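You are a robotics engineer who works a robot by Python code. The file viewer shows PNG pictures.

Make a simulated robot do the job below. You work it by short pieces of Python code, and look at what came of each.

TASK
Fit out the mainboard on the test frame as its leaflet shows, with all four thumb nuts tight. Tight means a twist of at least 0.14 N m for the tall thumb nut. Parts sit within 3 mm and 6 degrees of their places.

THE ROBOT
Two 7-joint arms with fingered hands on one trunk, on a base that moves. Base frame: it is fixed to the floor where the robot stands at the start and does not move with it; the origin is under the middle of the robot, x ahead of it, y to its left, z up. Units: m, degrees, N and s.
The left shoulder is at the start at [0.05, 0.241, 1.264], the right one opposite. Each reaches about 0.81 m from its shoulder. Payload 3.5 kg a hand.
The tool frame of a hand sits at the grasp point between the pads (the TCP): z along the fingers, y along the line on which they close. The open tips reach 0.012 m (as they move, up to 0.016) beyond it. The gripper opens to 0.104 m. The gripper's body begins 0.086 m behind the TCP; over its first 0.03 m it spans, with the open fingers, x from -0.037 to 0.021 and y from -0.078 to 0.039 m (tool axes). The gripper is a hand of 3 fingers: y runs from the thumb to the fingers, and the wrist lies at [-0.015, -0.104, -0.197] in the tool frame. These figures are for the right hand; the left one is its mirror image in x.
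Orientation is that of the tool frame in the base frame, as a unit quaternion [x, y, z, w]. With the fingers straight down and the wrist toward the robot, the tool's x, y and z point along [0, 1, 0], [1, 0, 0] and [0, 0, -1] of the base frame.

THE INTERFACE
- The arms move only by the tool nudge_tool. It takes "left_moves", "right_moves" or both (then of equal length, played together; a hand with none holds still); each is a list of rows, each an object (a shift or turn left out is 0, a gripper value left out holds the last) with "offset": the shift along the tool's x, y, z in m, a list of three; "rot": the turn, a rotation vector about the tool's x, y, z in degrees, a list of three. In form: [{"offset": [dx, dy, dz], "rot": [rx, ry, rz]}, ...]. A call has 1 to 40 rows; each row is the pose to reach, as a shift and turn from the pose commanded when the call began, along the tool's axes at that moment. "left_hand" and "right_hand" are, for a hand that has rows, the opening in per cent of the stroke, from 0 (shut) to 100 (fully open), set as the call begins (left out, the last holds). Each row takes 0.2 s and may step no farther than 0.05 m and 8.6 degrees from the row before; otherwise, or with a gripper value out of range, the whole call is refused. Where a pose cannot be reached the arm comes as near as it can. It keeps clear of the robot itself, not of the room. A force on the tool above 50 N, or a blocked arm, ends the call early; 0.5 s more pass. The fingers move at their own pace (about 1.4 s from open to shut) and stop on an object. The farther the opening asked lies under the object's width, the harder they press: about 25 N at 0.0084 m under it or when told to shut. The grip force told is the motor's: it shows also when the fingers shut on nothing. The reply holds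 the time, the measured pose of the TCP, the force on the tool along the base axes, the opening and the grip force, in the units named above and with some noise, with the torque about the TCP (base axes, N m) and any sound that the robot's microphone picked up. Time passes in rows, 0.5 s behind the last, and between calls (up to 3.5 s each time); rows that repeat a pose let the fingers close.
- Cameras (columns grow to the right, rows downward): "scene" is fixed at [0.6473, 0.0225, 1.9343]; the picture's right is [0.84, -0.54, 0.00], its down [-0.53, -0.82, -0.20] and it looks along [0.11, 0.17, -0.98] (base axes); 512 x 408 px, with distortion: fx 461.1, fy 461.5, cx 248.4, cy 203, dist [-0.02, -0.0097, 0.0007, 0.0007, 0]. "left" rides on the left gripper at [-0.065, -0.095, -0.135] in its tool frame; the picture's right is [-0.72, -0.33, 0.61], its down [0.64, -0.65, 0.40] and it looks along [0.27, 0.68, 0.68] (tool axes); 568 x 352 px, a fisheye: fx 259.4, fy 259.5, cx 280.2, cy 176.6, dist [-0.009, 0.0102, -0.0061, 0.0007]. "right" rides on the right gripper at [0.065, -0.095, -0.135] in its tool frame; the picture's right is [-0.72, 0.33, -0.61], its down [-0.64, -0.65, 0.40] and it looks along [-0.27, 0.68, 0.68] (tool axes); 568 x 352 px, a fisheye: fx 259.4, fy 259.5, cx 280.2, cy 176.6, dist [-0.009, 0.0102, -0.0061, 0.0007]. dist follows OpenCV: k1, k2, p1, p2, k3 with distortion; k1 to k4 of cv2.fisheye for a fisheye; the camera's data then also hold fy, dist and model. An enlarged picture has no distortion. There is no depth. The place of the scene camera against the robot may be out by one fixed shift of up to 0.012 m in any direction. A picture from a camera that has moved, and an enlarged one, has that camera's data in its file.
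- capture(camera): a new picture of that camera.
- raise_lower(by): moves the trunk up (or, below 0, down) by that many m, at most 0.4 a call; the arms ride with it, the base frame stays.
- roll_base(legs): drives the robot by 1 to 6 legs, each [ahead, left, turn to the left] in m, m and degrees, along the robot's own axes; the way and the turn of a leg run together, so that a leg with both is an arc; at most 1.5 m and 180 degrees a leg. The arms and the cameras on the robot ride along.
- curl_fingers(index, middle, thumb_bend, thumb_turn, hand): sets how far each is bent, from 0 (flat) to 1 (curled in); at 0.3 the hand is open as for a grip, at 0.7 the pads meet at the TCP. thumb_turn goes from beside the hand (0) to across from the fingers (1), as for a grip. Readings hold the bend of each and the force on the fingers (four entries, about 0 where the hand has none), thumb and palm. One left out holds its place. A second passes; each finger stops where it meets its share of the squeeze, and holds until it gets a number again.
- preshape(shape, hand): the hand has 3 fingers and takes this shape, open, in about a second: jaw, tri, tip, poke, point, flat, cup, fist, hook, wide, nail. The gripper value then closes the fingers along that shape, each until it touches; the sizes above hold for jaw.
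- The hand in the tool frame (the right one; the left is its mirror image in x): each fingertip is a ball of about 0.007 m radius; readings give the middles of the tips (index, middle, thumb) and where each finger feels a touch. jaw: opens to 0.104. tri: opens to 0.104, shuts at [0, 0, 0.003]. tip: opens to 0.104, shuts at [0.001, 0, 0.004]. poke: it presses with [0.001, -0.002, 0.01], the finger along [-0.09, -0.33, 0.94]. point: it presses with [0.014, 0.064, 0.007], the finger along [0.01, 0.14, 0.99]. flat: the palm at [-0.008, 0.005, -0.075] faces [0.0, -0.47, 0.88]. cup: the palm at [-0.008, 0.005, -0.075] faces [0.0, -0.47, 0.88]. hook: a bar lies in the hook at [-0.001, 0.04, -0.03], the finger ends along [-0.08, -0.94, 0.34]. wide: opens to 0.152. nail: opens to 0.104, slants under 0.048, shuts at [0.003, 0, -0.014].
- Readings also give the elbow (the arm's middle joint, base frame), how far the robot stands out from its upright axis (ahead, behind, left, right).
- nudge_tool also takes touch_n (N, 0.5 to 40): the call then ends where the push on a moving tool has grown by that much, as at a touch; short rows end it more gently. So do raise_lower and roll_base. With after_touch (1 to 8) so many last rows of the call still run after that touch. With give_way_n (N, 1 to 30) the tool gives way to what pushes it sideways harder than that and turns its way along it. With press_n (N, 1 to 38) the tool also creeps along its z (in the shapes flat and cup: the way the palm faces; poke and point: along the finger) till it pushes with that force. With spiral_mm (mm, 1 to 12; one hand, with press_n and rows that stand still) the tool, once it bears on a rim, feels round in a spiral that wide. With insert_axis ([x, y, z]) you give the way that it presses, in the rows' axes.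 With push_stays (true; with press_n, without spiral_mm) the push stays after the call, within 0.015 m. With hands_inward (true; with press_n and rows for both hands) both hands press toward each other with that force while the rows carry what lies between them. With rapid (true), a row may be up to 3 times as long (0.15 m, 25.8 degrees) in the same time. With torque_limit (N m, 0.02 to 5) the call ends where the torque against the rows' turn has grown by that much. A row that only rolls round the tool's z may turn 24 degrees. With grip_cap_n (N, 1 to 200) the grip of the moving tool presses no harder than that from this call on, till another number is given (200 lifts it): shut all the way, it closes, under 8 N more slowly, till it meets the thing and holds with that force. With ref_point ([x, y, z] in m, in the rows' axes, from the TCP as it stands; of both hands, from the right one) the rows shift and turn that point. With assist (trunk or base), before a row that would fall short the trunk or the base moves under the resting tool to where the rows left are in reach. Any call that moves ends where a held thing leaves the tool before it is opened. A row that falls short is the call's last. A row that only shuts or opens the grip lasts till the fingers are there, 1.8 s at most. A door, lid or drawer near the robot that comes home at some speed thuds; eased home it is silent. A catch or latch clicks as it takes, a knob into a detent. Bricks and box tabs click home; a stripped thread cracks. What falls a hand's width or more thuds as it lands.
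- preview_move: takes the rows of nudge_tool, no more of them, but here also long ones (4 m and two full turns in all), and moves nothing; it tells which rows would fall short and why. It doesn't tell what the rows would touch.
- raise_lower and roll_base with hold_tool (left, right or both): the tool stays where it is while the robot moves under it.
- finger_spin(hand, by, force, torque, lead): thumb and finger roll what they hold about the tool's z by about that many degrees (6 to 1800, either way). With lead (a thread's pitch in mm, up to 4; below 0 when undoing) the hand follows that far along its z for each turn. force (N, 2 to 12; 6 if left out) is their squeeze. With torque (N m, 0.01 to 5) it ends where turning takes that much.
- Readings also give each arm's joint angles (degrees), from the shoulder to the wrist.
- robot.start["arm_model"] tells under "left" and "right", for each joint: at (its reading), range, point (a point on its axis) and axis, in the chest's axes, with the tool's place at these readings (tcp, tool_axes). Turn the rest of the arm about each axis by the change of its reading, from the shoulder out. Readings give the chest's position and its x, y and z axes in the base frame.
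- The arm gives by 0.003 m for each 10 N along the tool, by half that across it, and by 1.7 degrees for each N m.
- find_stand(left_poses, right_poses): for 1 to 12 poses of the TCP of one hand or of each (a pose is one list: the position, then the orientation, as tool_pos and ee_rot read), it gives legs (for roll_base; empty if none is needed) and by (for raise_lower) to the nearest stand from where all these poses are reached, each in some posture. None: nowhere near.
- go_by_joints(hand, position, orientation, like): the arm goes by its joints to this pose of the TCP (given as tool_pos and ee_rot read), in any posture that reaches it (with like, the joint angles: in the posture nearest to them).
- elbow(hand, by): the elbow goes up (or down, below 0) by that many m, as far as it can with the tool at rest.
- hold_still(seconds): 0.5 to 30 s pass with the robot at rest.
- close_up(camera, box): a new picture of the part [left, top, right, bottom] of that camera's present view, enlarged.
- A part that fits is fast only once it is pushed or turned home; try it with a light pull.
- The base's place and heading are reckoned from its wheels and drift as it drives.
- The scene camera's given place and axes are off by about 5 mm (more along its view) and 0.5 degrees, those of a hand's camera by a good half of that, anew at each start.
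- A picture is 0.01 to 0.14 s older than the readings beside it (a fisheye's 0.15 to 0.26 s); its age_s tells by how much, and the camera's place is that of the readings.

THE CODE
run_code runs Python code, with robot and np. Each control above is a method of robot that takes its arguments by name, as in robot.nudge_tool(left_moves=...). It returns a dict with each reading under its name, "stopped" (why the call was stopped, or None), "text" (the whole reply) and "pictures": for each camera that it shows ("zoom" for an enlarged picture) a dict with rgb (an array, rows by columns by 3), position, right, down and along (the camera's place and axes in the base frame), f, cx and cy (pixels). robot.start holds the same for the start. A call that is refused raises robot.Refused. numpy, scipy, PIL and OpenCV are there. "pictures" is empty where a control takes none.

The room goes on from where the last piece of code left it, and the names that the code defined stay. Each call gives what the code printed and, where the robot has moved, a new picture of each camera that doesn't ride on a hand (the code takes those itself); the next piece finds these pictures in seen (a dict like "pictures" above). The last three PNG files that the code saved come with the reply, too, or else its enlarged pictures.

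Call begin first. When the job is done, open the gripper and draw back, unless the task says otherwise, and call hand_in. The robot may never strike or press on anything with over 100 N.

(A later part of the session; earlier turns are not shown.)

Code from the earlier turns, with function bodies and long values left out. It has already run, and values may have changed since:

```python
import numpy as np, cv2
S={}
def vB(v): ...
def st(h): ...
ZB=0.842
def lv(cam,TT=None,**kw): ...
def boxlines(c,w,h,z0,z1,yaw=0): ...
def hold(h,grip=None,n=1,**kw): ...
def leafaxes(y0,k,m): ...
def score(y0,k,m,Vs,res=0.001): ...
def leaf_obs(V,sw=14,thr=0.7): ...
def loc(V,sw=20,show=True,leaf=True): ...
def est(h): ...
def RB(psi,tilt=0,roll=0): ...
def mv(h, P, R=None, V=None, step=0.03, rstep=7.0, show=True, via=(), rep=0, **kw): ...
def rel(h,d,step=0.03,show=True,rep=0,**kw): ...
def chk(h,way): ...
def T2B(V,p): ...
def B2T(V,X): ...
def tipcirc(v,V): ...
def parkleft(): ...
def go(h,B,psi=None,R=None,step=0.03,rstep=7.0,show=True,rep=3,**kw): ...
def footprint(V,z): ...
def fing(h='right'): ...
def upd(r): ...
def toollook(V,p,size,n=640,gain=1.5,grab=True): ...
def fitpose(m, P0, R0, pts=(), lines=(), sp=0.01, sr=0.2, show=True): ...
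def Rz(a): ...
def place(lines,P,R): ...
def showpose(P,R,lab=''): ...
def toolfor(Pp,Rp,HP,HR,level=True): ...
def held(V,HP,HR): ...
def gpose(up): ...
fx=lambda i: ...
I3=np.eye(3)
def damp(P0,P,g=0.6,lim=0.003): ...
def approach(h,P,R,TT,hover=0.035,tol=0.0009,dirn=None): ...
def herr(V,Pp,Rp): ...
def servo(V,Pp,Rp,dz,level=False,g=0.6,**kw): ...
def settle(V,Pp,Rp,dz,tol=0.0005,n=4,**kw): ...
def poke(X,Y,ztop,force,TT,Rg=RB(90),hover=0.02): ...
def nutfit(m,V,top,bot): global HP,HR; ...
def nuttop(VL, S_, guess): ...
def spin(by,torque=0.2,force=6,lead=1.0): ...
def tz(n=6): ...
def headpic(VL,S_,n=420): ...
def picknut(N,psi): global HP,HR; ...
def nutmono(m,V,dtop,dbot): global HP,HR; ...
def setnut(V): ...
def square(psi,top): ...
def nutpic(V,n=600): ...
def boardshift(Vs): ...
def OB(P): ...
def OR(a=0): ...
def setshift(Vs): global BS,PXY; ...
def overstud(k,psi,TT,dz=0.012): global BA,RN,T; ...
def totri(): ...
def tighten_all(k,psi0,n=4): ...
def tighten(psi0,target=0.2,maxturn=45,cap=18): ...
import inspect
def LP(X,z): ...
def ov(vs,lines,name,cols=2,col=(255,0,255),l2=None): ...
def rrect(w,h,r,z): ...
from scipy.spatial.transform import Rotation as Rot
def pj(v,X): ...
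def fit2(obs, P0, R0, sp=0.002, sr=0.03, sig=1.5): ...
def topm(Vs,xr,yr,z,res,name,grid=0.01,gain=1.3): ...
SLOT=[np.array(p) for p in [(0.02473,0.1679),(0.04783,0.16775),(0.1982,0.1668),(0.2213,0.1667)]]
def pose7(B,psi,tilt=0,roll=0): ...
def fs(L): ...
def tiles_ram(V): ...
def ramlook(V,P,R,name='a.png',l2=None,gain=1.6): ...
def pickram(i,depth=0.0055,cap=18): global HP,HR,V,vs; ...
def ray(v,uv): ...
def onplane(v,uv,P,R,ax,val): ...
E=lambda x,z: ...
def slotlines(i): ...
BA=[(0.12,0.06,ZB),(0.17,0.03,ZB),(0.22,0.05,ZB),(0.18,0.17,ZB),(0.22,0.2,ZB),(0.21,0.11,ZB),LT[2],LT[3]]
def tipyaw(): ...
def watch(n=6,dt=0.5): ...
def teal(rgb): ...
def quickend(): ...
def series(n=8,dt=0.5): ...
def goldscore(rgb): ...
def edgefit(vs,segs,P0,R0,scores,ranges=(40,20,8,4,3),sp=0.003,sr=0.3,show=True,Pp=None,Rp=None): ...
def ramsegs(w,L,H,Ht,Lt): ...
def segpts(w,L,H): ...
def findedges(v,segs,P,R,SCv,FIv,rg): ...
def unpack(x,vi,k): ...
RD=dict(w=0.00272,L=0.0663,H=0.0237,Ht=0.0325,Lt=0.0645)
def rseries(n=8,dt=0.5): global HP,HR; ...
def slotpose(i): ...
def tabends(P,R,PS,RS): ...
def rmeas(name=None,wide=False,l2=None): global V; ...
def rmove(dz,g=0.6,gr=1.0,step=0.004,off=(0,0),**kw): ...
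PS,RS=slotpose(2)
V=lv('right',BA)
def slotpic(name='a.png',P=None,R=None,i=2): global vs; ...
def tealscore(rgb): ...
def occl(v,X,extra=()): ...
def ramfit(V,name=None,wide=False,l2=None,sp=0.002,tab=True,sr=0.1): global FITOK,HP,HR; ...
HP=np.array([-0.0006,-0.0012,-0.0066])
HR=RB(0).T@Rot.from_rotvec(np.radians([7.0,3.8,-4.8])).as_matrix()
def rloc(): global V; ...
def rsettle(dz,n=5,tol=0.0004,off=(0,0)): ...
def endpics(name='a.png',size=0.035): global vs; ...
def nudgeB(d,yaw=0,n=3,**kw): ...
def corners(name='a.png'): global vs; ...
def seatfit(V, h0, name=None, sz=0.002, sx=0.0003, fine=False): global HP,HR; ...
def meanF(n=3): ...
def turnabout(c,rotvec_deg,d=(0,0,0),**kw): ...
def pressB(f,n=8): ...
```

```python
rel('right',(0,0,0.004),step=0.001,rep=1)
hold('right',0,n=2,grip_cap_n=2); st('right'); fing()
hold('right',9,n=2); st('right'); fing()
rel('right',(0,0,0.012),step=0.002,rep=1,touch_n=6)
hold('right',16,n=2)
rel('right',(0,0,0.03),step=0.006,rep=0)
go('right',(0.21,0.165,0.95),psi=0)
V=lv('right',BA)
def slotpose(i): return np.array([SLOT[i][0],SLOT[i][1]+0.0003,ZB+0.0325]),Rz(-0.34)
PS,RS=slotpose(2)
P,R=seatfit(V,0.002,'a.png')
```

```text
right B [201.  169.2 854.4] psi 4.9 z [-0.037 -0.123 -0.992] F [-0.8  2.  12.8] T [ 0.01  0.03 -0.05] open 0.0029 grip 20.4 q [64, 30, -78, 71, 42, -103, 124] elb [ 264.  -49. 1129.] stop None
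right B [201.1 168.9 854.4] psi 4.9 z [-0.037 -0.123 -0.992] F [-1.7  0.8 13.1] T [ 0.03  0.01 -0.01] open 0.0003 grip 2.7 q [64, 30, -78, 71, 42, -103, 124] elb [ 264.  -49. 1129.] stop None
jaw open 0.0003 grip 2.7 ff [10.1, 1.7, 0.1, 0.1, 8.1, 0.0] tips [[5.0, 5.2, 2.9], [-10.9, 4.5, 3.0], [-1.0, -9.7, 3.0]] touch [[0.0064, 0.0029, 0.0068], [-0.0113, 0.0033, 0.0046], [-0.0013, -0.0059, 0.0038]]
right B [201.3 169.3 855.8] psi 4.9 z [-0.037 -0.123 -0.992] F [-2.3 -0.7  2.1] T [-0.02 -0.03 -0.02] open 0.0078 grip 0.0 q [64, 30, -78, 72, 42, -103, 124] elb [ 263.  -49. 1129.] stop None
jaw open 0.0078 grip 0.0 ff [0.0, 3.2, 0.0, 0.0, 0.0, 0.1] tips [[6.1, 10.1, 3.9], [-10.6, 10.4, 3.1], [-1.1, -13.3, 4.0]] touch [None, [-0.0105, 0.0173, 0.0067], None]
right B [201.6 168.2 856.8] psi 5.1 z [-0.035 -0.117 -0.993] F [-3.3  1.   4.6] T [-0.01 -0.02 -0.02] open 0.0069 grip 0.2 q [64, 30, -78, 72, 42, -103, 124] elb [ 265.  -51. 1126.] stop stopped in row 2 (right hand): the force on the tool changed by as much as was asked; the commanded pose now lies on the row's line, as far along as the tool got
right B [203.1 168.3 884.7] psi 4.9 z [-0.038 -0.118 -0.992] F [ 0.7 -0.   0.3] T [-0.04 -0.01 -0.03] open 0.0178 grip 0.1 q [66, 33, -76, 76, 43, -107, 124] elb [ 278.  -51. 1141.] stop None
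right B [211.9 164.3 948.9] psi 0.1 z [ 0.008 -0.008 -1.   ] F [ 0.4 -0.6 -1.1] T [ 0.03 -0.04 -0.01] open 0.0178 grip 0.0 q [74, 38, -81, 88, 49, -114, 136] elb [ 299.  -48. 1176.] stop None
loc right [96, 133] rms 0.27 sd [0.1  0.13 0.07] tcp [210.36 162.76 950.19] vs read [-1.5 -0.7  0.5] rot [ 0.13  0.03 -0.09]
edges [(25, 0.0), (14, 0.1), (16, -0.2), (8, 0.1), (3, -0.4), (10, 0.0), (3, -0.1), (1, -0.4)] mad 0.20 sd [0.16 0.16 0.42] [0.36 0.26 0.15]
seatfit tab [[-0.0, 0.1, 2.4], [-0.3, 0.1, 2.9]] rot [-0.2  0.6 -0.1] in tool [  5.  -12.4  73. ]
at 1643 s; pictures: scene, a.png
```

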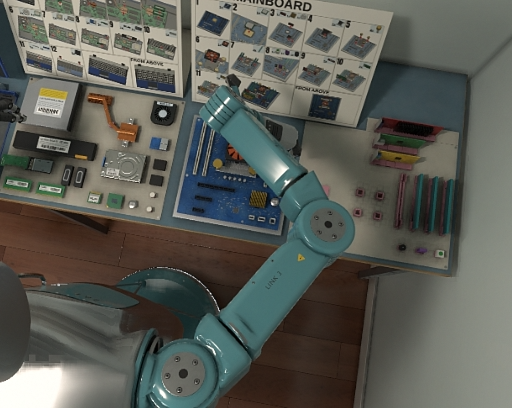

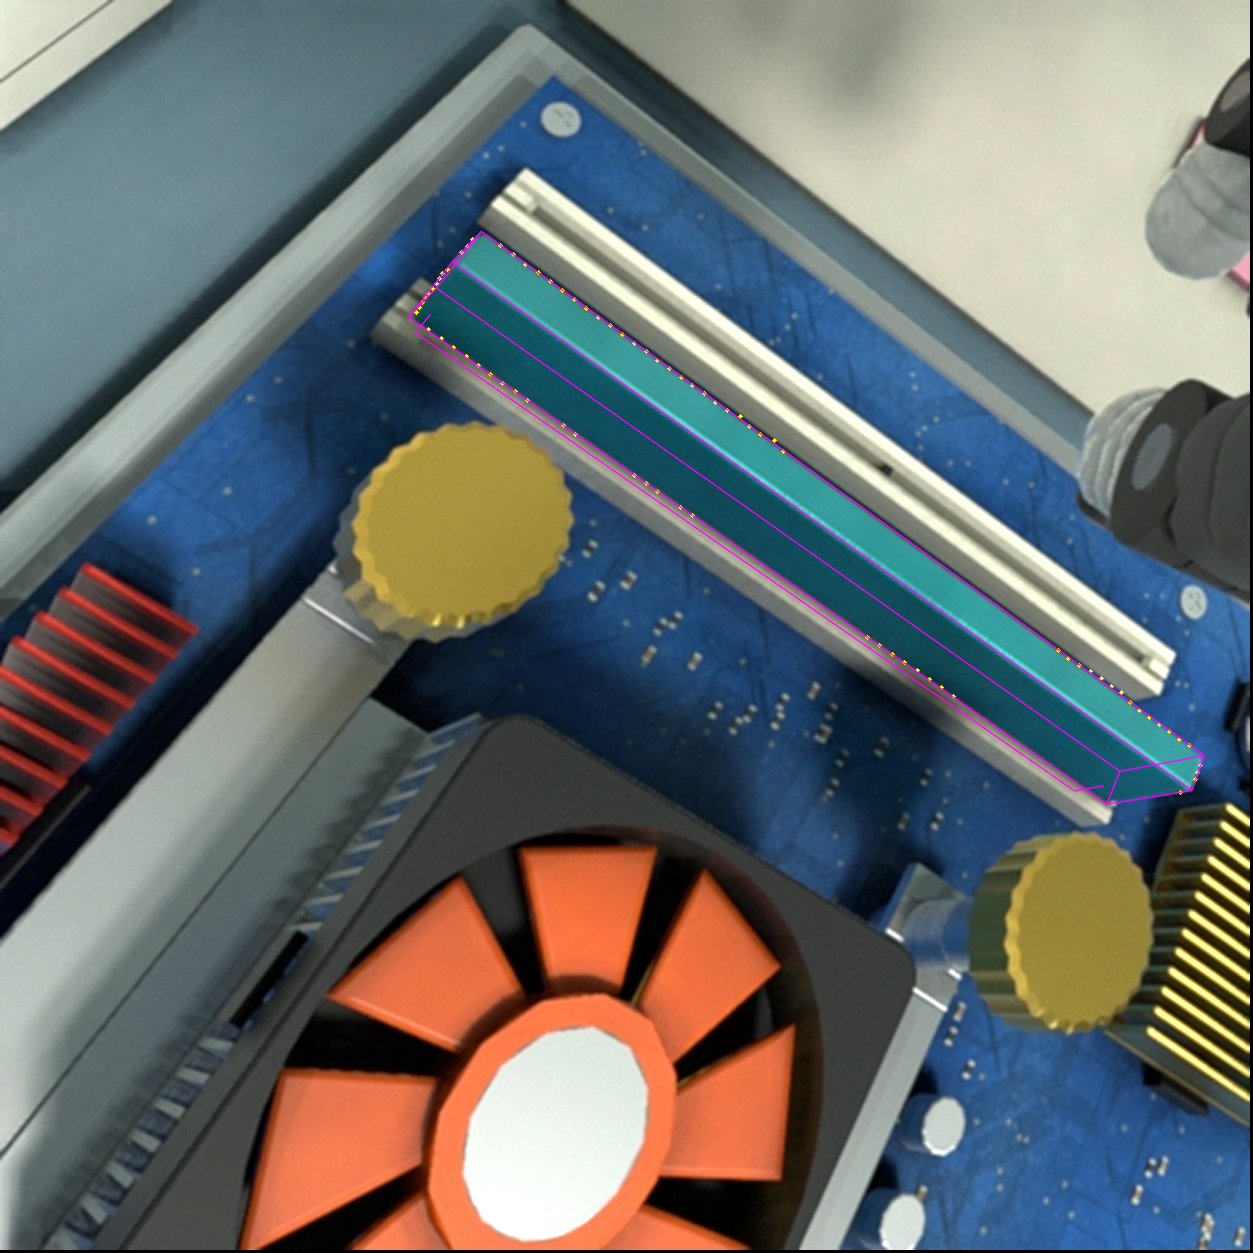

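```python
RAMP=[np.array([x,y,0.8567]) for x,y in [(0.5268,0.1249),(0.5629,0.125),(0.5991,0.125),(0.6350,0.1245)]]
def holderfit(V,i):
    T=RAMP[i]; V.tile(T+[0,0.012,-0.012],0.15); t=V.tiles[-1]
    segs=ramsegs(**RD); segs=[segs[0],segs[1],((-0.00272,0.012,-0.0237),(-0.00272,0.04,-0.0237),(0,0,1),0,12),((-0.00272,-0.015,-0.0237),(-0.00272,-0.04,-0.0237),(0,0,1),0,10)]+segs[6:9]
    P,R,obs=edgefit([t],segs,T,I3,[tealscore],ranges=(14,8,4,3),sp=(0.002,0.002,0.0006),sr=(0.002,0.01,0.004))
    print('holder fit',((P-T)*1000).round(1)); return P if EMAD<0.5 and np.abs(P-T).max()<0.003 else T
def pickram(i,depth=0.005,cap=5):
    global V,HP,HR
    Rg=RB(0); T=RAMP[i]
    mv('right',T+[0,0,0.03],Rg,step=0.02,rep=3,show=False)
    V=est('right'); Tm=holderfit(V,i); Pg=Tm+[0.0005,0.0,-depth+0.0037]
    mv('right',damp(V.P,Pg+[0,0,0.012],0.8,0.02)*[1,1,0]+[0,0,Pg[2]+0.013],Rg,V,step=0.008,rep=2,show=False)
    V=est('right')
    mv('right',damp(V.P,Pg,0.6)*[1,1,0]+[0,0,Pg[2]+0.0005],Rg,V,step=0.003,rep=2,touch_n=3,show=False)
    for k in range(3):
        V=est('right'); Tm=holderfit(V,i); Pg=Tm+[0.0005,0.0,-depth+0.0037]
        print('err',((V.P-Pg)*1000).round(1),vB(S['right_ft_force']).round(1),S['stopped'],S.get('right_touch'))
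        if np.abs(V.P-Pg).max()<0.0011 or k==2 or vB(S['right_ft_force'])[2]>2.5: break
        mv('right',damp(V.P,Pg,0.5),Rg,V,step=0.003,rep=2,show=False)
    return Tm
hold('right',14,n=1)
go('right',(0.45,0.13,0.94),psi=0,step=0.03,rep=0)
Tm=pickram(1); fing()
vs=ramlook(V,Tm,I3)
```

```text
right B [449.2 130.1 940.2] psi 0.1 z [-0.009  0.004 -1.   ] F [ 0.3  0.4 -0.4] T [-0.   -0.01  0.03] open 0.015 grip 0.1 q [74, 66, -85, 84, 48, -88, 114] elb [ 405. -151. 1216.] stop None
edges [(25, -0.0), (5, 1.8), (12, -0.0), (10, 0.1), (3, -0.2), (10, -0.0), (3, -0.3)] mad 0.13 sd [0.21 0.09 0.31] [0.11 0.29 0.11]
holder fit [-0.1 -0.8  0.4]
edges [(25, -0.0), (3, 0.1), (12, -0.0), 0, (3, -0.5), (10, 0.0), (3, -0.8)] mad 0.17 sd [0.27 0.09 0.34] [0.11 0.33 0.13]
holder fit [ 0.9 -0.2  0.9]
err [-0.   0.2  3.6] [-0.  -0.7  0.9] stopped in row 5 (right hand): the force on the tool changed by as much as was asked; the commanded pose now lies on the row's line, as far along as the tool got [None, [-0.0125, 0.0313, 0.0013], None]
edges [(25, -0.1), (4, 0.2), (12, 0.0), 0, (3, -0.6), (10, 0.1), (3, -0.2)] mad 0.16 sd [0.23 0.09 0.28] [0.11 0.33 0.12]
holder fit [-0.3 -0.5  0.5]
err [0.1 1.  2.4] [-0.2  0.9  6.6] None [None, [-0.0119, 0.0323, 0.0009], None]
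jaw open 0.0159 grip 0.1 ff [0.1, 5.5, 0.1, 0.0, 0.1, 0.0] tips [[6.6, 14.6, 3.7], [-10.8, 14.0, 3.3], [-0.2, -15.3, 2.6]] touch [None, [-0.0119, 0.0323, 0.0009], None]
at 1651 s; pictures: scene, a.png
```

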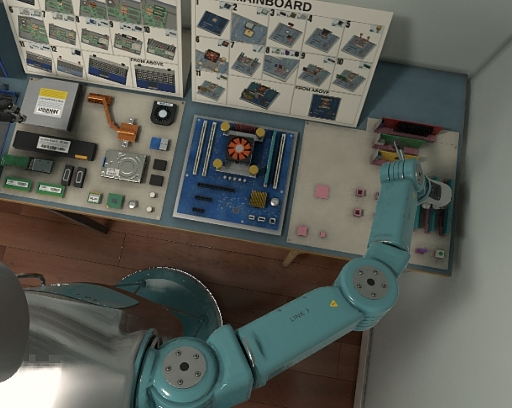

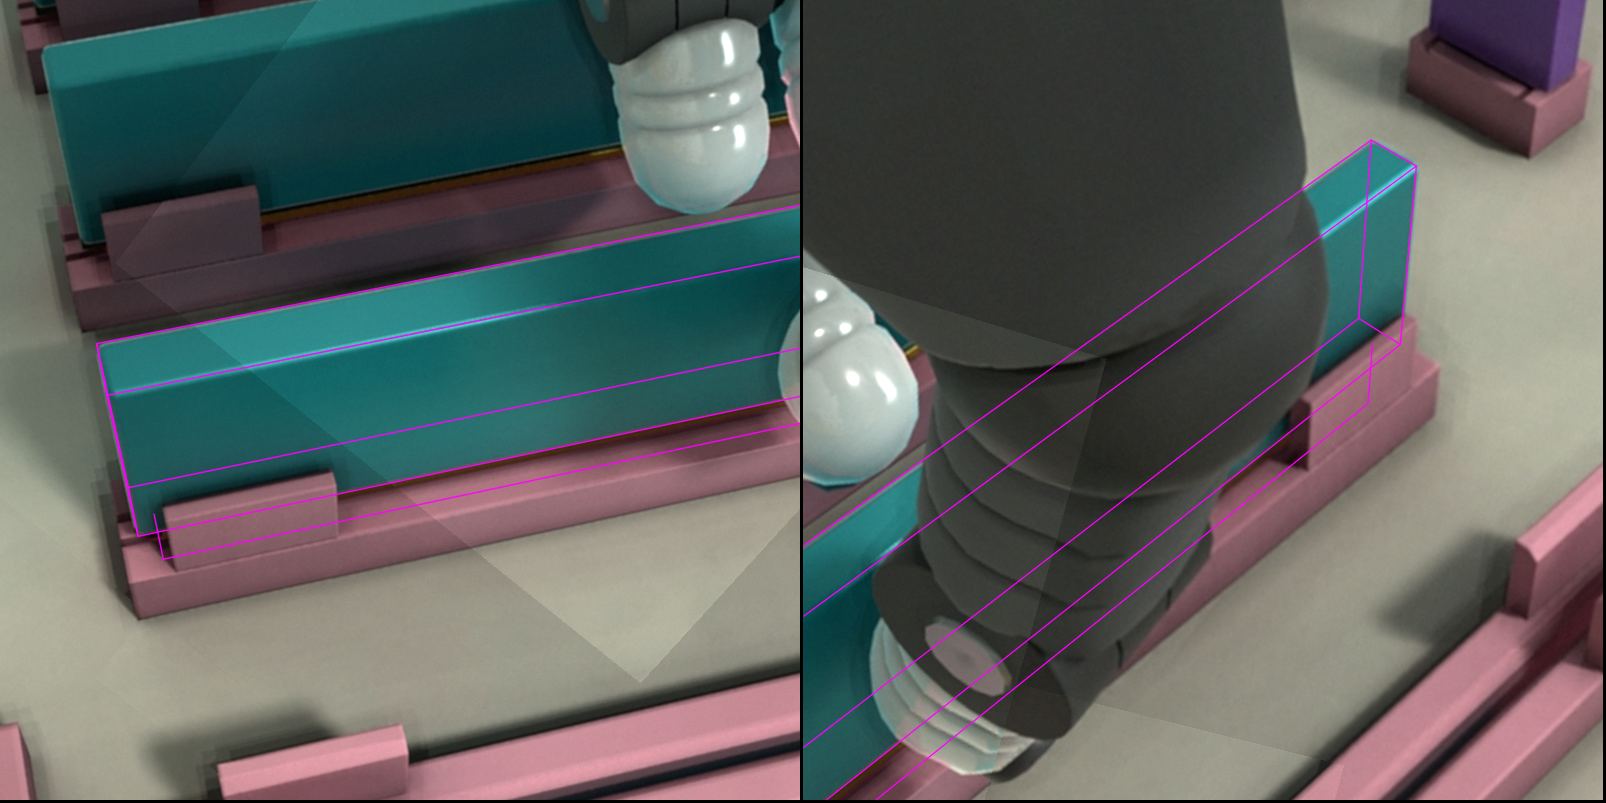

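```python
hold('right',0,n=6,grip_cap_n=5); fing(); st('right')
V=est('right'); Tm=holderfit(V,1); HP=B2T(V,Tm); HR=V.Rt.T@I3; print(HP*1000)
r=rel('right',(0,0,0.016),step=0.003,touch_n=6)
rel('right',(0,0,0.045),step=0.012,rep=1); fing()
go('right',(0.31,0.16,0.915),psi=0,step=0.015,show=False)
go('right',(0.31,0.16,0.88),psi=0,step=0.01)
V=lv('right',BA); P,R=ramfit(V,wide=True); upd(robot.hold_still(seconds=1)); V=lv('right',BA); P,R=ramfit(V,'a.png'); fing()
```

```text
jaw open 0.0006 grip 5.1 ff [4.6, 2.0, 0.0, 0.0, 6.3, 0.0] tips [[5.2, 5.9, 4.8], [-11.0, 6.9, 4.5], [-0.6, -10.0, 2.4]] touch [[0.0063, 0.0013, 0.004], [-0.0111, 0.0011, 0.0045], [0.0, -0.0036, 0.0029]]
right B [565.2 125.5 855. ] psi 0.1 z [-0.001  0.003 -1.   ] F [-0.2 -0.1  0.3] T [ 0.05 -0.02 -0.02] open 0.0006 grip 5.1 q [63, 58, -83, 47, 50, -63, 97] elb [ 381. -130. 1173.] stop None
edges [(25, -0.2), (7, 0.1), (12, -0.3), (4, 0.3), (3, -0.7), (10, 0.2), (3, -0.2)] mad 0.25 sd [0.23 0.09 0.28] [0.11 0.32 0.11]
holder fit [ 0.9 -0.5  0.8]
[-0.0901 -1.0543 -2.2127]
right B [565.4 125.1 871.7] psi 0.1 z [-0.001  0.003 -1.   ] F [1.  0.7 0.1] T [-0.03 -0.01  0.  ] open 0.0006 grip 5.3 q [65, 60, -82, 50, 50, -65, 97] elb [ 386. -133. 1181.] stop None
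right B [566.5 126.6 916.9] psi 0.1 z [-0.001  0.003 -1.   ] F [ 0.  -0.6 -0.3] T [-0.01  0.04 -0.03] open 0.0003 grip 4.6 q [68, 65, -80, 58, 49, -71, 96] elb [ 405. -150. 1199.] stop None
jaw open 0.0003 grip 4.6 ff [4.1, 1.9, 0.1, 0.0, 6.0, 0.1] tips [[6.4, 6.3, 4.7], [-11.0, 6.9, 4.5], [-0.6, -10.0, 2.4]] touch [[0.0062, 0.0007, 0.0036], [-0.0117, 0.0005, 0.0038], [-0.0001, -0.0048, 0.0028]]
right B [310.7 159.5 877.7] psi 0.1 z [ 0.  0. -1.] F [-0.6  0.2 -0.2] T [0.01 0.02 0.04] open 0.0003 grip 4.9 q [66, 47, -82, 81, 43, -97, 128] elb [ 340.  -86. 1160.] stop None
loc right [30, 103] rms 0.38 sd [0.07 0.1  0.05] tcp [310.72 157.94 877.44] vs read [-1.2 -0.4 -0.7] rot [ 0.05 -0.06 -0.1 ]
edges [(25, 0.1), (8, 0.1), (25, 0.1), (15, 0.5), (20, -0.0), (15, -0.4), (3, 0.4), (10, -0.2), (3, 0.0), (10, -0.0)] mad 0.18 sd [0.38 0.13 0.46] [0.45 0.26 0.3 ]
OK in tool [ 0.5 -1.4 -1.7] rot [-1.2  1.  -0.6] world [-1.1  0.9 -0.6] [309.3 158.5 879.1]
loc right [25, 103] rms 0.35 sd [0.08 0.1  0.05] tcp [310.73 157.92 877.79] vs read [-1.2 -0.5 -0.5] rot [ 0.05 -0.07 -0.11]
edges [(25, 0.1), (8, 0.1), (25, 0.1), (15, 0.4), (20, -0.1), (15, -0.4), (3, 0.6), (10, -0.2), (3, 0.1), (10, -0.0)] mad 0.15 sd [0.38 0.13 0.47] [0.46 0.27 0.31]
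OK in tool [ 0.5 -1.3 -1.6] rot [-1.3  1.  -0.7] world [-1.2  0.9 -0.6] [309.4 158.4 879.4]
jaw open 0.0003 grip 5.1 ff [4.4, 2.3, 0.0, 0.0, 6.5, 0.0] tips [[6.4, 6.3, 4.7], [-9.7, 7.1, 4.0], [0.9, -10.7, 2.5]] touch [[0.0065, 0.0014, 0.0049], [-0.01, 0.0018, 0.0039], [0.0009, -0.0048, 0.0031]]
at 1663 s; pictures: scene, a.png
```

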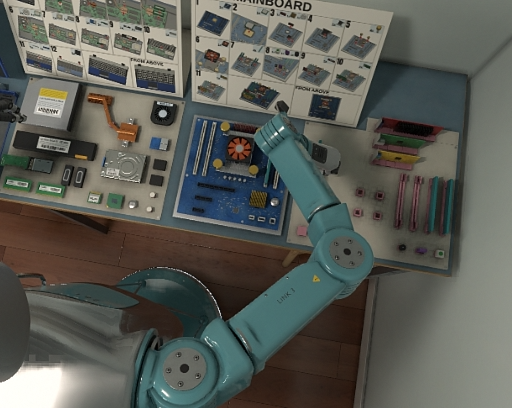

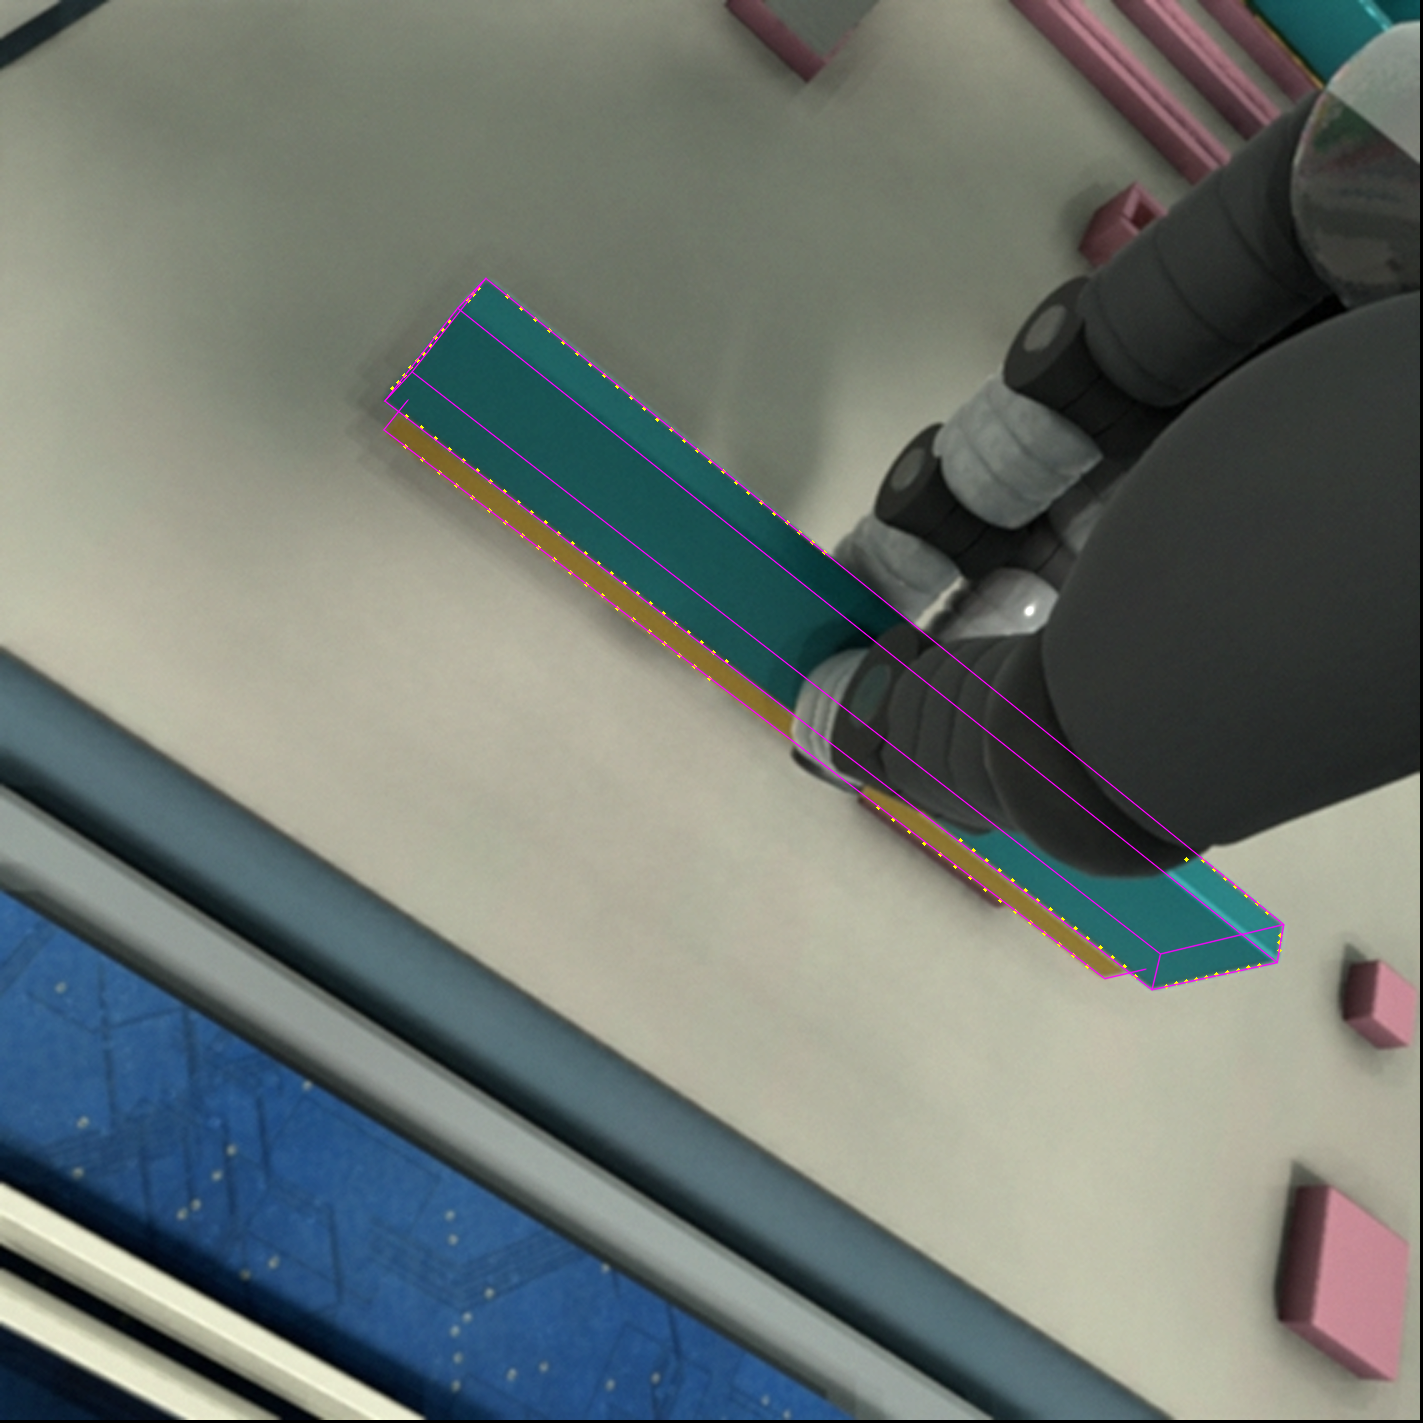

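```python
HP=np.array([0.0005,-0.0014,-0.0019]); HR=RB(0).T@Rot.from_rotvec(np.radians([-1.0,1.0,-0.7])).as_matrix()
RD['Lt']=0.064
RAM=boxlines((0,0),0.0056,0.1328,-0.0237,0.0)+[np.array([(-0.0007,0.064,-0.0237),(-0.0007,0.064,-0.0325),(-0.0007,-0.064,-0.0325),(-0.0007,-0.064,-0.0237)])]
def slotpose(i): return np.array([SLOT[i][0],SLOT[i][1]+0.0002,ZB+0.0325]),Rz(-0.34)
PS,RS=slotpose(3)
rel('right',(0,0,0.035),step=0.01,show=False)
Pt,Rt=toolfor(PS+[0,0,0.04],RS,HP,HR,level=False)
mv('right',Pt,Rt,step=0.012,rstep=3,rep=3,show=False)
rloc(); rmove(0.02,g=1,gr=1,step=0.005,touch_n=3); rloc()
rmove(0.0125,g=0.7,gr=0.7,step=0.003,touch_n=3); rloc()
rsettle(0.0105); fing()
endpics()
```

```text
tab [[-0.6, -0.2, 39.0], [-1.3, -0.2, 39.7]] roll [-0.3 -0.  -0.3] F [ 0.1 -0.7 -0.7] True None
  tab [[-1.1, -0.7, 20.8], [-0.6, -0.7, 20.4]] roll [0.2 0.2 0.2] F [-0.6  0.4 -0.8] True None
  tab [[0.3, -0.7, 11.8], [-0.4, -0.7, 11.6]] roll [ 0.1  0.1 -0.3] F [ 1.1  0.3 -0.6] True None
  tab [[0.2, -0.1, 11.2], [0.6, -0.1, 11.9]] roll [-0.3 -0.4  0.2] F [ 0.4 -0.2 -0.1] True None
  tab [[-0.5, -0.2, 10.2], [-0.5, -0.2, 10.6]] roll [-0.1 -0.2  0. ] F [0.9 0.5 0.2] True None
  tab [[-0.5, 1.4, 11.6], [-0.5, 1.4, 11.0]] roll [0.3 0.4 0. ] F [ 0.6 -0.5 -0.4] True None
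  tab [[0.6, 0.2, 9.8], [0.6, 0.2, 10.1]] roll [-0.1 -0.2 -0. ] F [-0.4 -0.3 -0.6] True None
  tab [[-0.6, -0.3, 11.0], [-0.6, -0.3, 11.0]] roll [-0.  0. -0.] F [ 0.6  0.4 -0.6] True None
jaw open 0.0002 grip 4.9 ff [4.1, 2.4, 0.0, 0.0, 6.4, 0.0] tips [[6.2, 5.4, 4.5], [-10.5, 6.3, 3.3], [0.0, -10.2, 3.0]] touch [[0.0061, 0.0009, 0.0033], [-0.0107, 0.002, 0.004], [-0.0005, -0.0033, 0.0034]]
at 1673 s; pictures: scene, a.png
```

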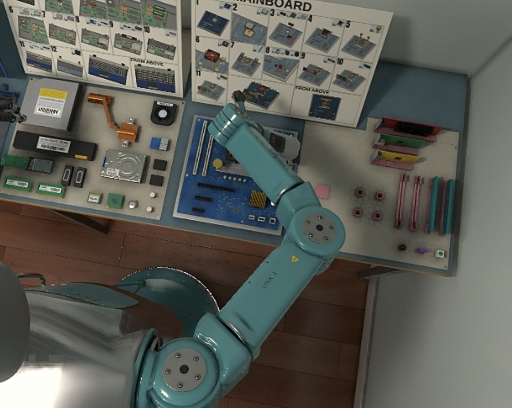

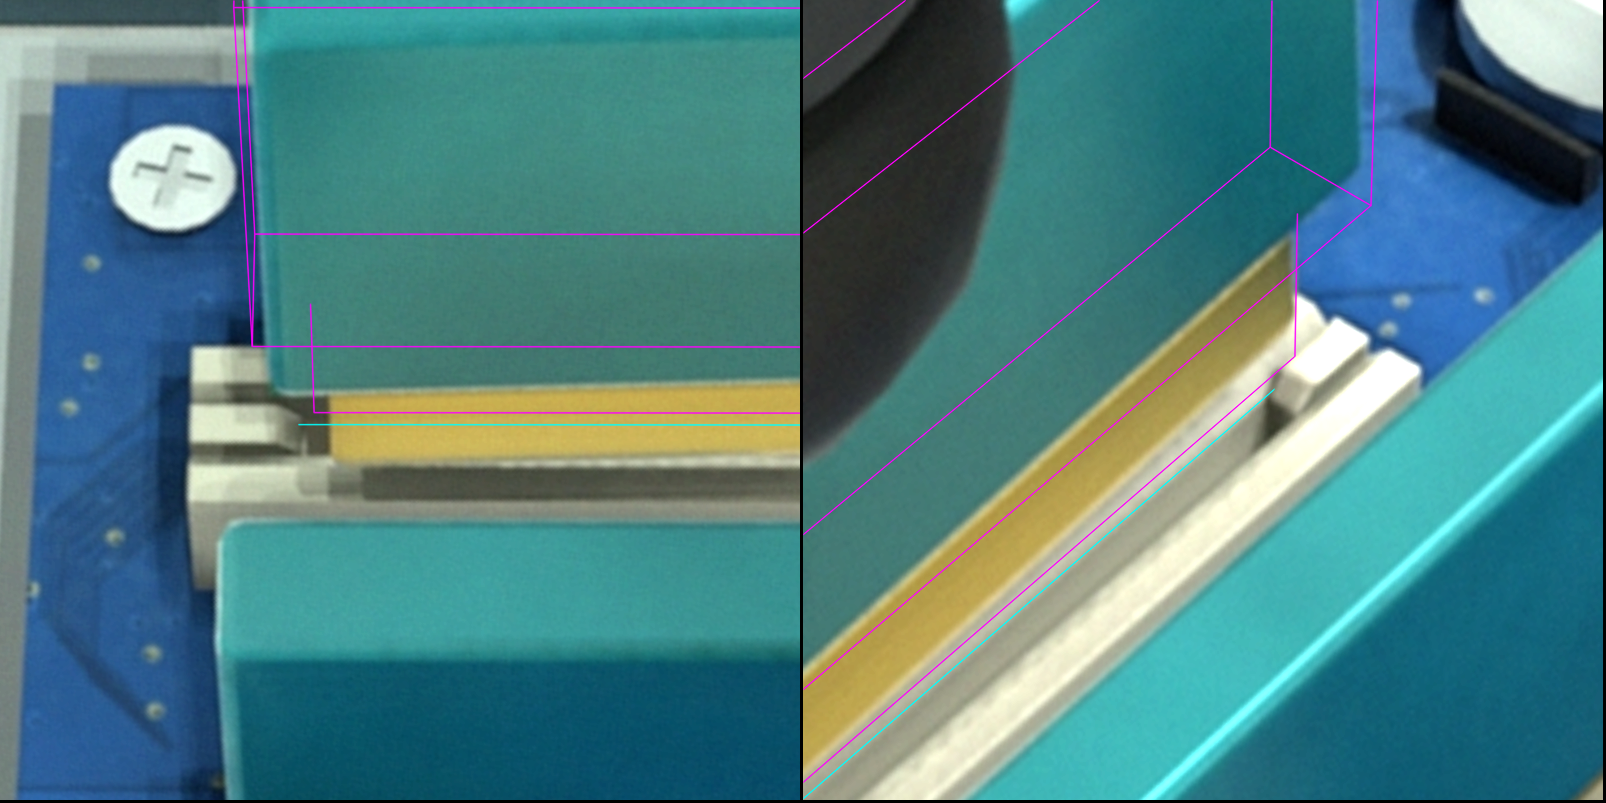

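```python
def rtrack(name=None):
    global V
    V=lv('right',BA,show=False)
    P,R=ramfit(V,name,wide=False,sp=(0.001,0.001,0.00025),sr=(0.004,0.03,0.06))
    e=tabends(P,R,PS,RS); print('  tab',(e*1000).round(1).tolist(),'F',vB(S['right_ft_force']).round(1),V.loc,S['stopped']); return P,R,e
src=inspect.getsource(ramfit).replace("(10,6,4,3)","(14,8,5,3)"); exec(src); RFSRC=src
P,R,e=rtrack('b.png')
endpics()
```

```text
edges [(25, 0.2), (7, -0.2), (25, 0.4), (15, 0.5), (20, -0.6), (15, -0.4), (3, -0.4), (10, -0.1), (3, -0.4), (10, -0.2)] mad 0.35 sd [0.16 0.09 0.18] [0.17 0.21 0.12]
OK in tool [ 0.3 -1.4 -2.1] rot [-1.3  2.2  0.9] world [-0.4  1.2  1.2] [220.7 166.4 885.7]
  tab [[-3.0, -0.7, 10.8], [0.5, -0.7, 11.6]] F [ 0.6  0.4 -0.6] True None
at 1673 s; pictures: b.png, a.png
```

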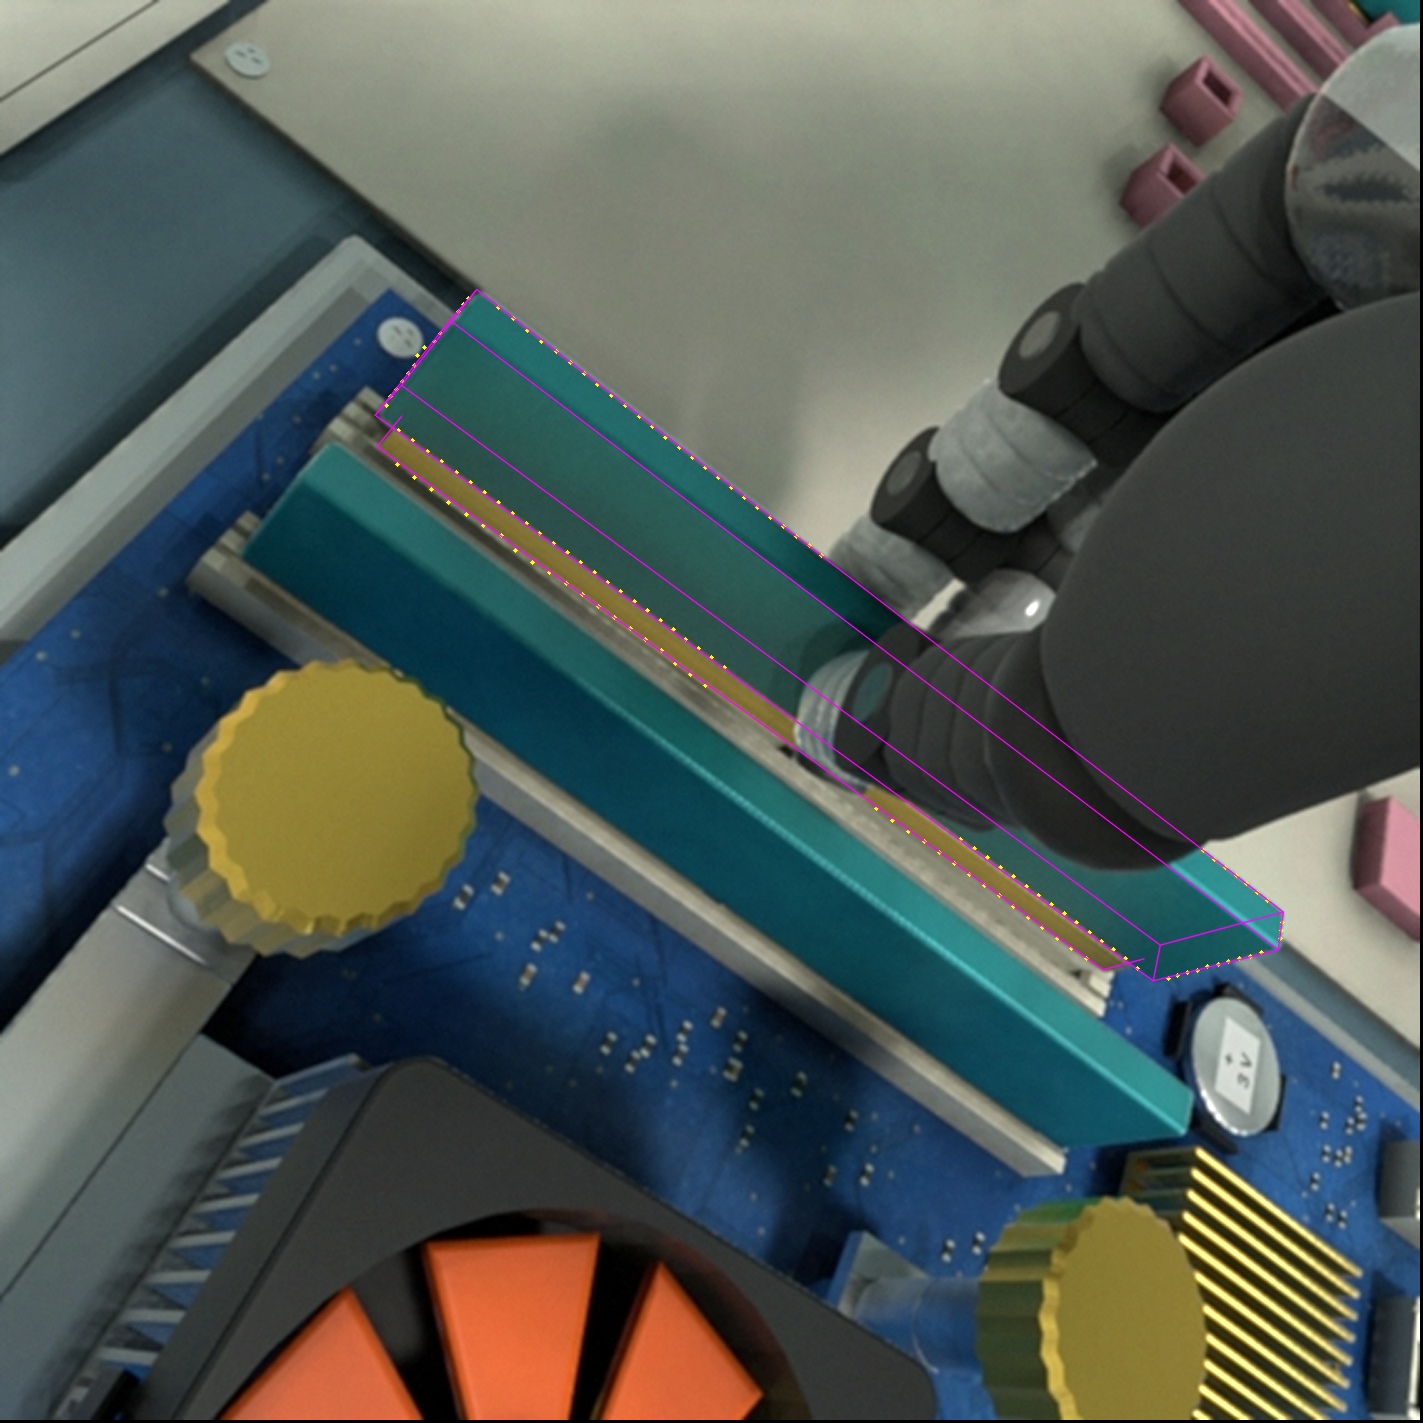

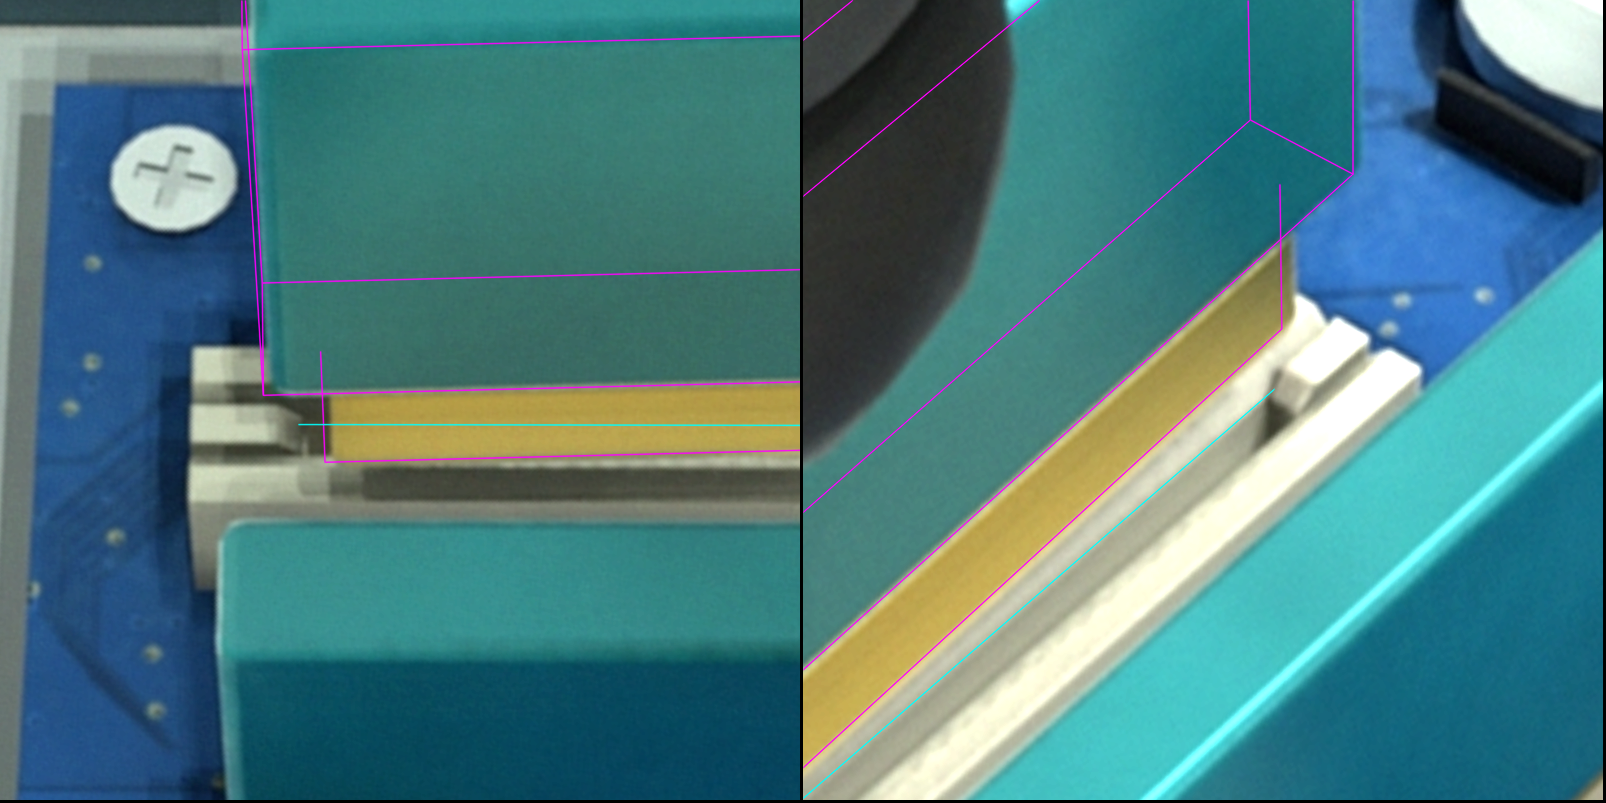

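```python
RFSRC=RFSRC.replace("EMAD<0.36","EMAD<0.48"); exec(RFSRC)
def rsettle2(dz,n=6,tol=0.0006,off=(0,0.0003)):
    for i in range(n):
        P,R=held(V,HP,HR); e=tabends(P,R,PS,RS); big=np.abs(e[:,:2]-off).max()>0.0015
        rmove(dz,g=0.8 if big else 0.45,gr=0.9 if big else 0.5,step=0.002,off=off,touch_n=3)
        P,R,e=rtrack()
        if not FITOK: break
        if np.abs(e[:,:2]-off).max()<tol and abs(e[:,2].mean()-dz)<0.001: return True
    return False
ok=rsettle2(0.0095); print(ok)
if ok:
    r=rel('right',(0,0,-0.005),step=0.0007,rep=2,touch_n=2.5,show=False); rloc(); fing()
corners()
```

```text
edges [(25, 0.1), (8, -0.1), (25, 0.0), (15, 0.2), (20, 0.1), (15, -0.2), (2, -0.0), (10, -0.1), (3, -0.6), (10, -0.1)] mad 0.15 sd [0.16 0.1  0.19] [0.18 0.19 0.12]
OK in tool [ 0.3 -1.5 -2.2] rot [-1.5  1.7  0.8] world [-0.3 -0.2 -0.1] [220.5 167.7 884.5]
  tab [[-0.9, 0.6, 9.6], [-0.4, 0.6, 10.3]] F [-0.6 -0.2  0.5] True None
edges [(25, 0.1), (7, 0.3), (25, 0.6), (15, 0.3), (20, -0.6), (15, -0.1), (3, 0.7), (10, -0.4), (3, -0.6), (10, -0.0)] mad 0.36 sd [0.16 0.11 0.19] [0.18 0.21 0.13]
OK in tool [ 0.2 -1.4 -2.2] rot [-1.5  2.4  0.9] world [ 0.2  0.5 -0.5] [222.3 167.7 884.5]
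  tab [[1.0, 0.9, 10.2], [0.5, 0.9, 9.8]] F [-0.  -0.8 -0.4] True None
edges [(25, 0.1), (9, 0.2), (25, 0.4), (16, 0.2), (20, -0.5), (16, 0.0), (3, 0.2), (10, -0.2), (3, -0.4), (10, -0.1)] mad 0.27 sd [0.16 0.1  0.19] [0.18 0.2  0.12]
OK in tool [ 0.6 -1.7 -2.3] rot [-1.6  1.  -0. ] world [-0.2 -0.9 -1.4] [221.  167.7 884.6]
  tab [[1.4, 0.7, 9.8], [-1.0, 0.7, 10.3]] F [-1.1  1.3 -1. ] True None
edges [(25, 0.2), (9, 0.0), (25, 0.2), (16, 0.3), (20, -0.1), (16, -0.3), (2, 0.4), (10, -0.1), (3, -0.5), (10, 0.2)] mad 0.22 sd [0.15 0.11 0.19] [0.18 0.19 0.12]
OK in tool [ 0.6 -1.7 -2.1] rot [-1.5  0.6  0.4] world [-0.1 -1.3 -0.4] [220.9 167.5 884.1]
  tab [[0.4, 0.6, 9.5], [0.3, 0.6, 9.7]] F [ 0.2 -0.6 -0.6] True None
True
  tab [[0.1, 0.7, 8.3], [-0.0, 0.7, 8.5]] roll [-0.1 -1.3 -0.1] F [-0.7  0.9  1.5] True stopped in row 4 (right hand): the force on the tool changed by as much as was asked; the commanded pose now lies on the row's line, as far along as the tool got
jaw open 0.0002 grip 5.3 ff [4.2, 2.3, 0.0, 0.0, 6.5, 0.0] tips [[6.2, 5.4, 4.5], [-10.5, 6.3, 3.3], [0.0, -9.6, 4.8]] touch [[0.0054, 0.0007, 0.0051], [-0.0112, 0.0022, 0.0045], [-0.0001, -0.0044, 0.0042]]
at 1677 s; pictures: scene, a.png
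```

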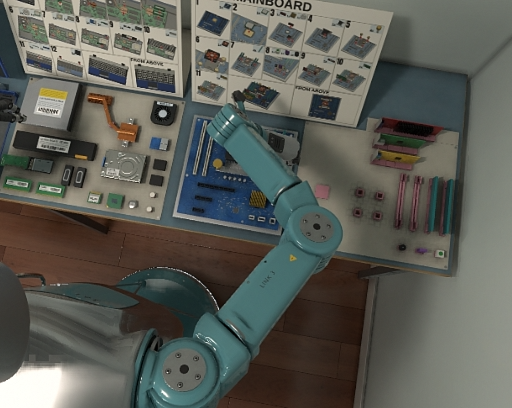

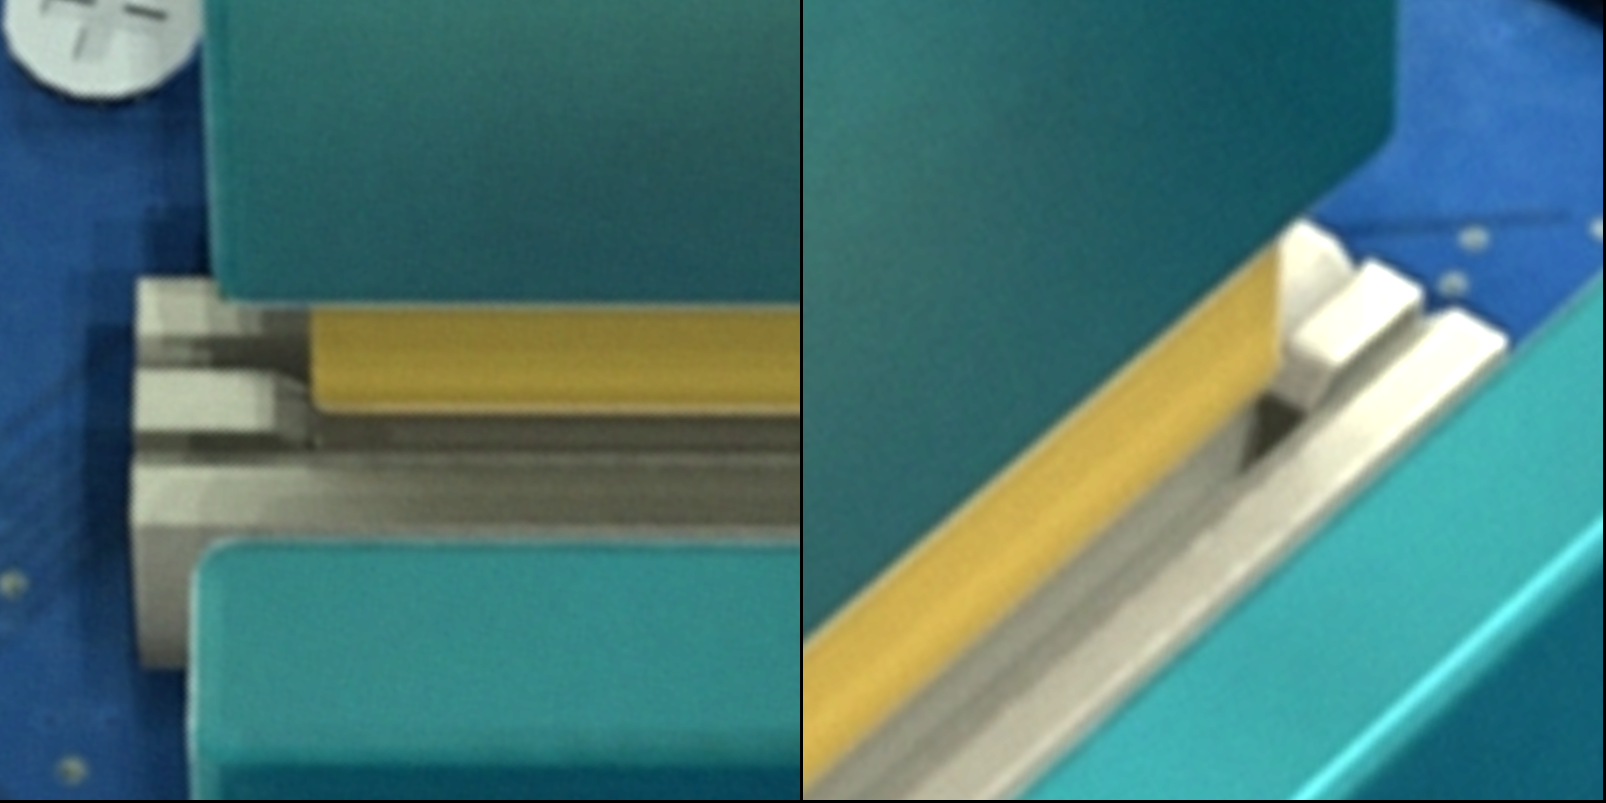

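```python
nudgeB((-0.0007,-0.0003,0.0003)); rloc()
pressB(3,n=6); rloc(); fing()
corners()
```

```text
tab [[-0.6, 0.7, 8.2], [-0.8, 0.7, 8.3]] roll [-0.  -1.3 -0.1] F [1.2 0.4 1.3] True None
  tab [[-0.7, 0.7, 7.9], [-0.9, 0.7, 8.0]] roll [-0.1 -1.3 -0.1] F [1.4 0.5 3.1] True None
jaw open 0.0002 grip 5.5 ff [4.6, 2.6, 0.0, 0.0, 6.7, 0.0] tips [[6.2, 5.4, 4.5], [-10.5, 6.3, 3.3], [0.0, -9.6, 4.8]] touch [[0.0061, 0.0017, 0.0049], [-0.0112, 0.0015, 0.0046], [-0.0003, -0.0043, 0.0036]]
at 1680 s; pictures: scene, a.png
```

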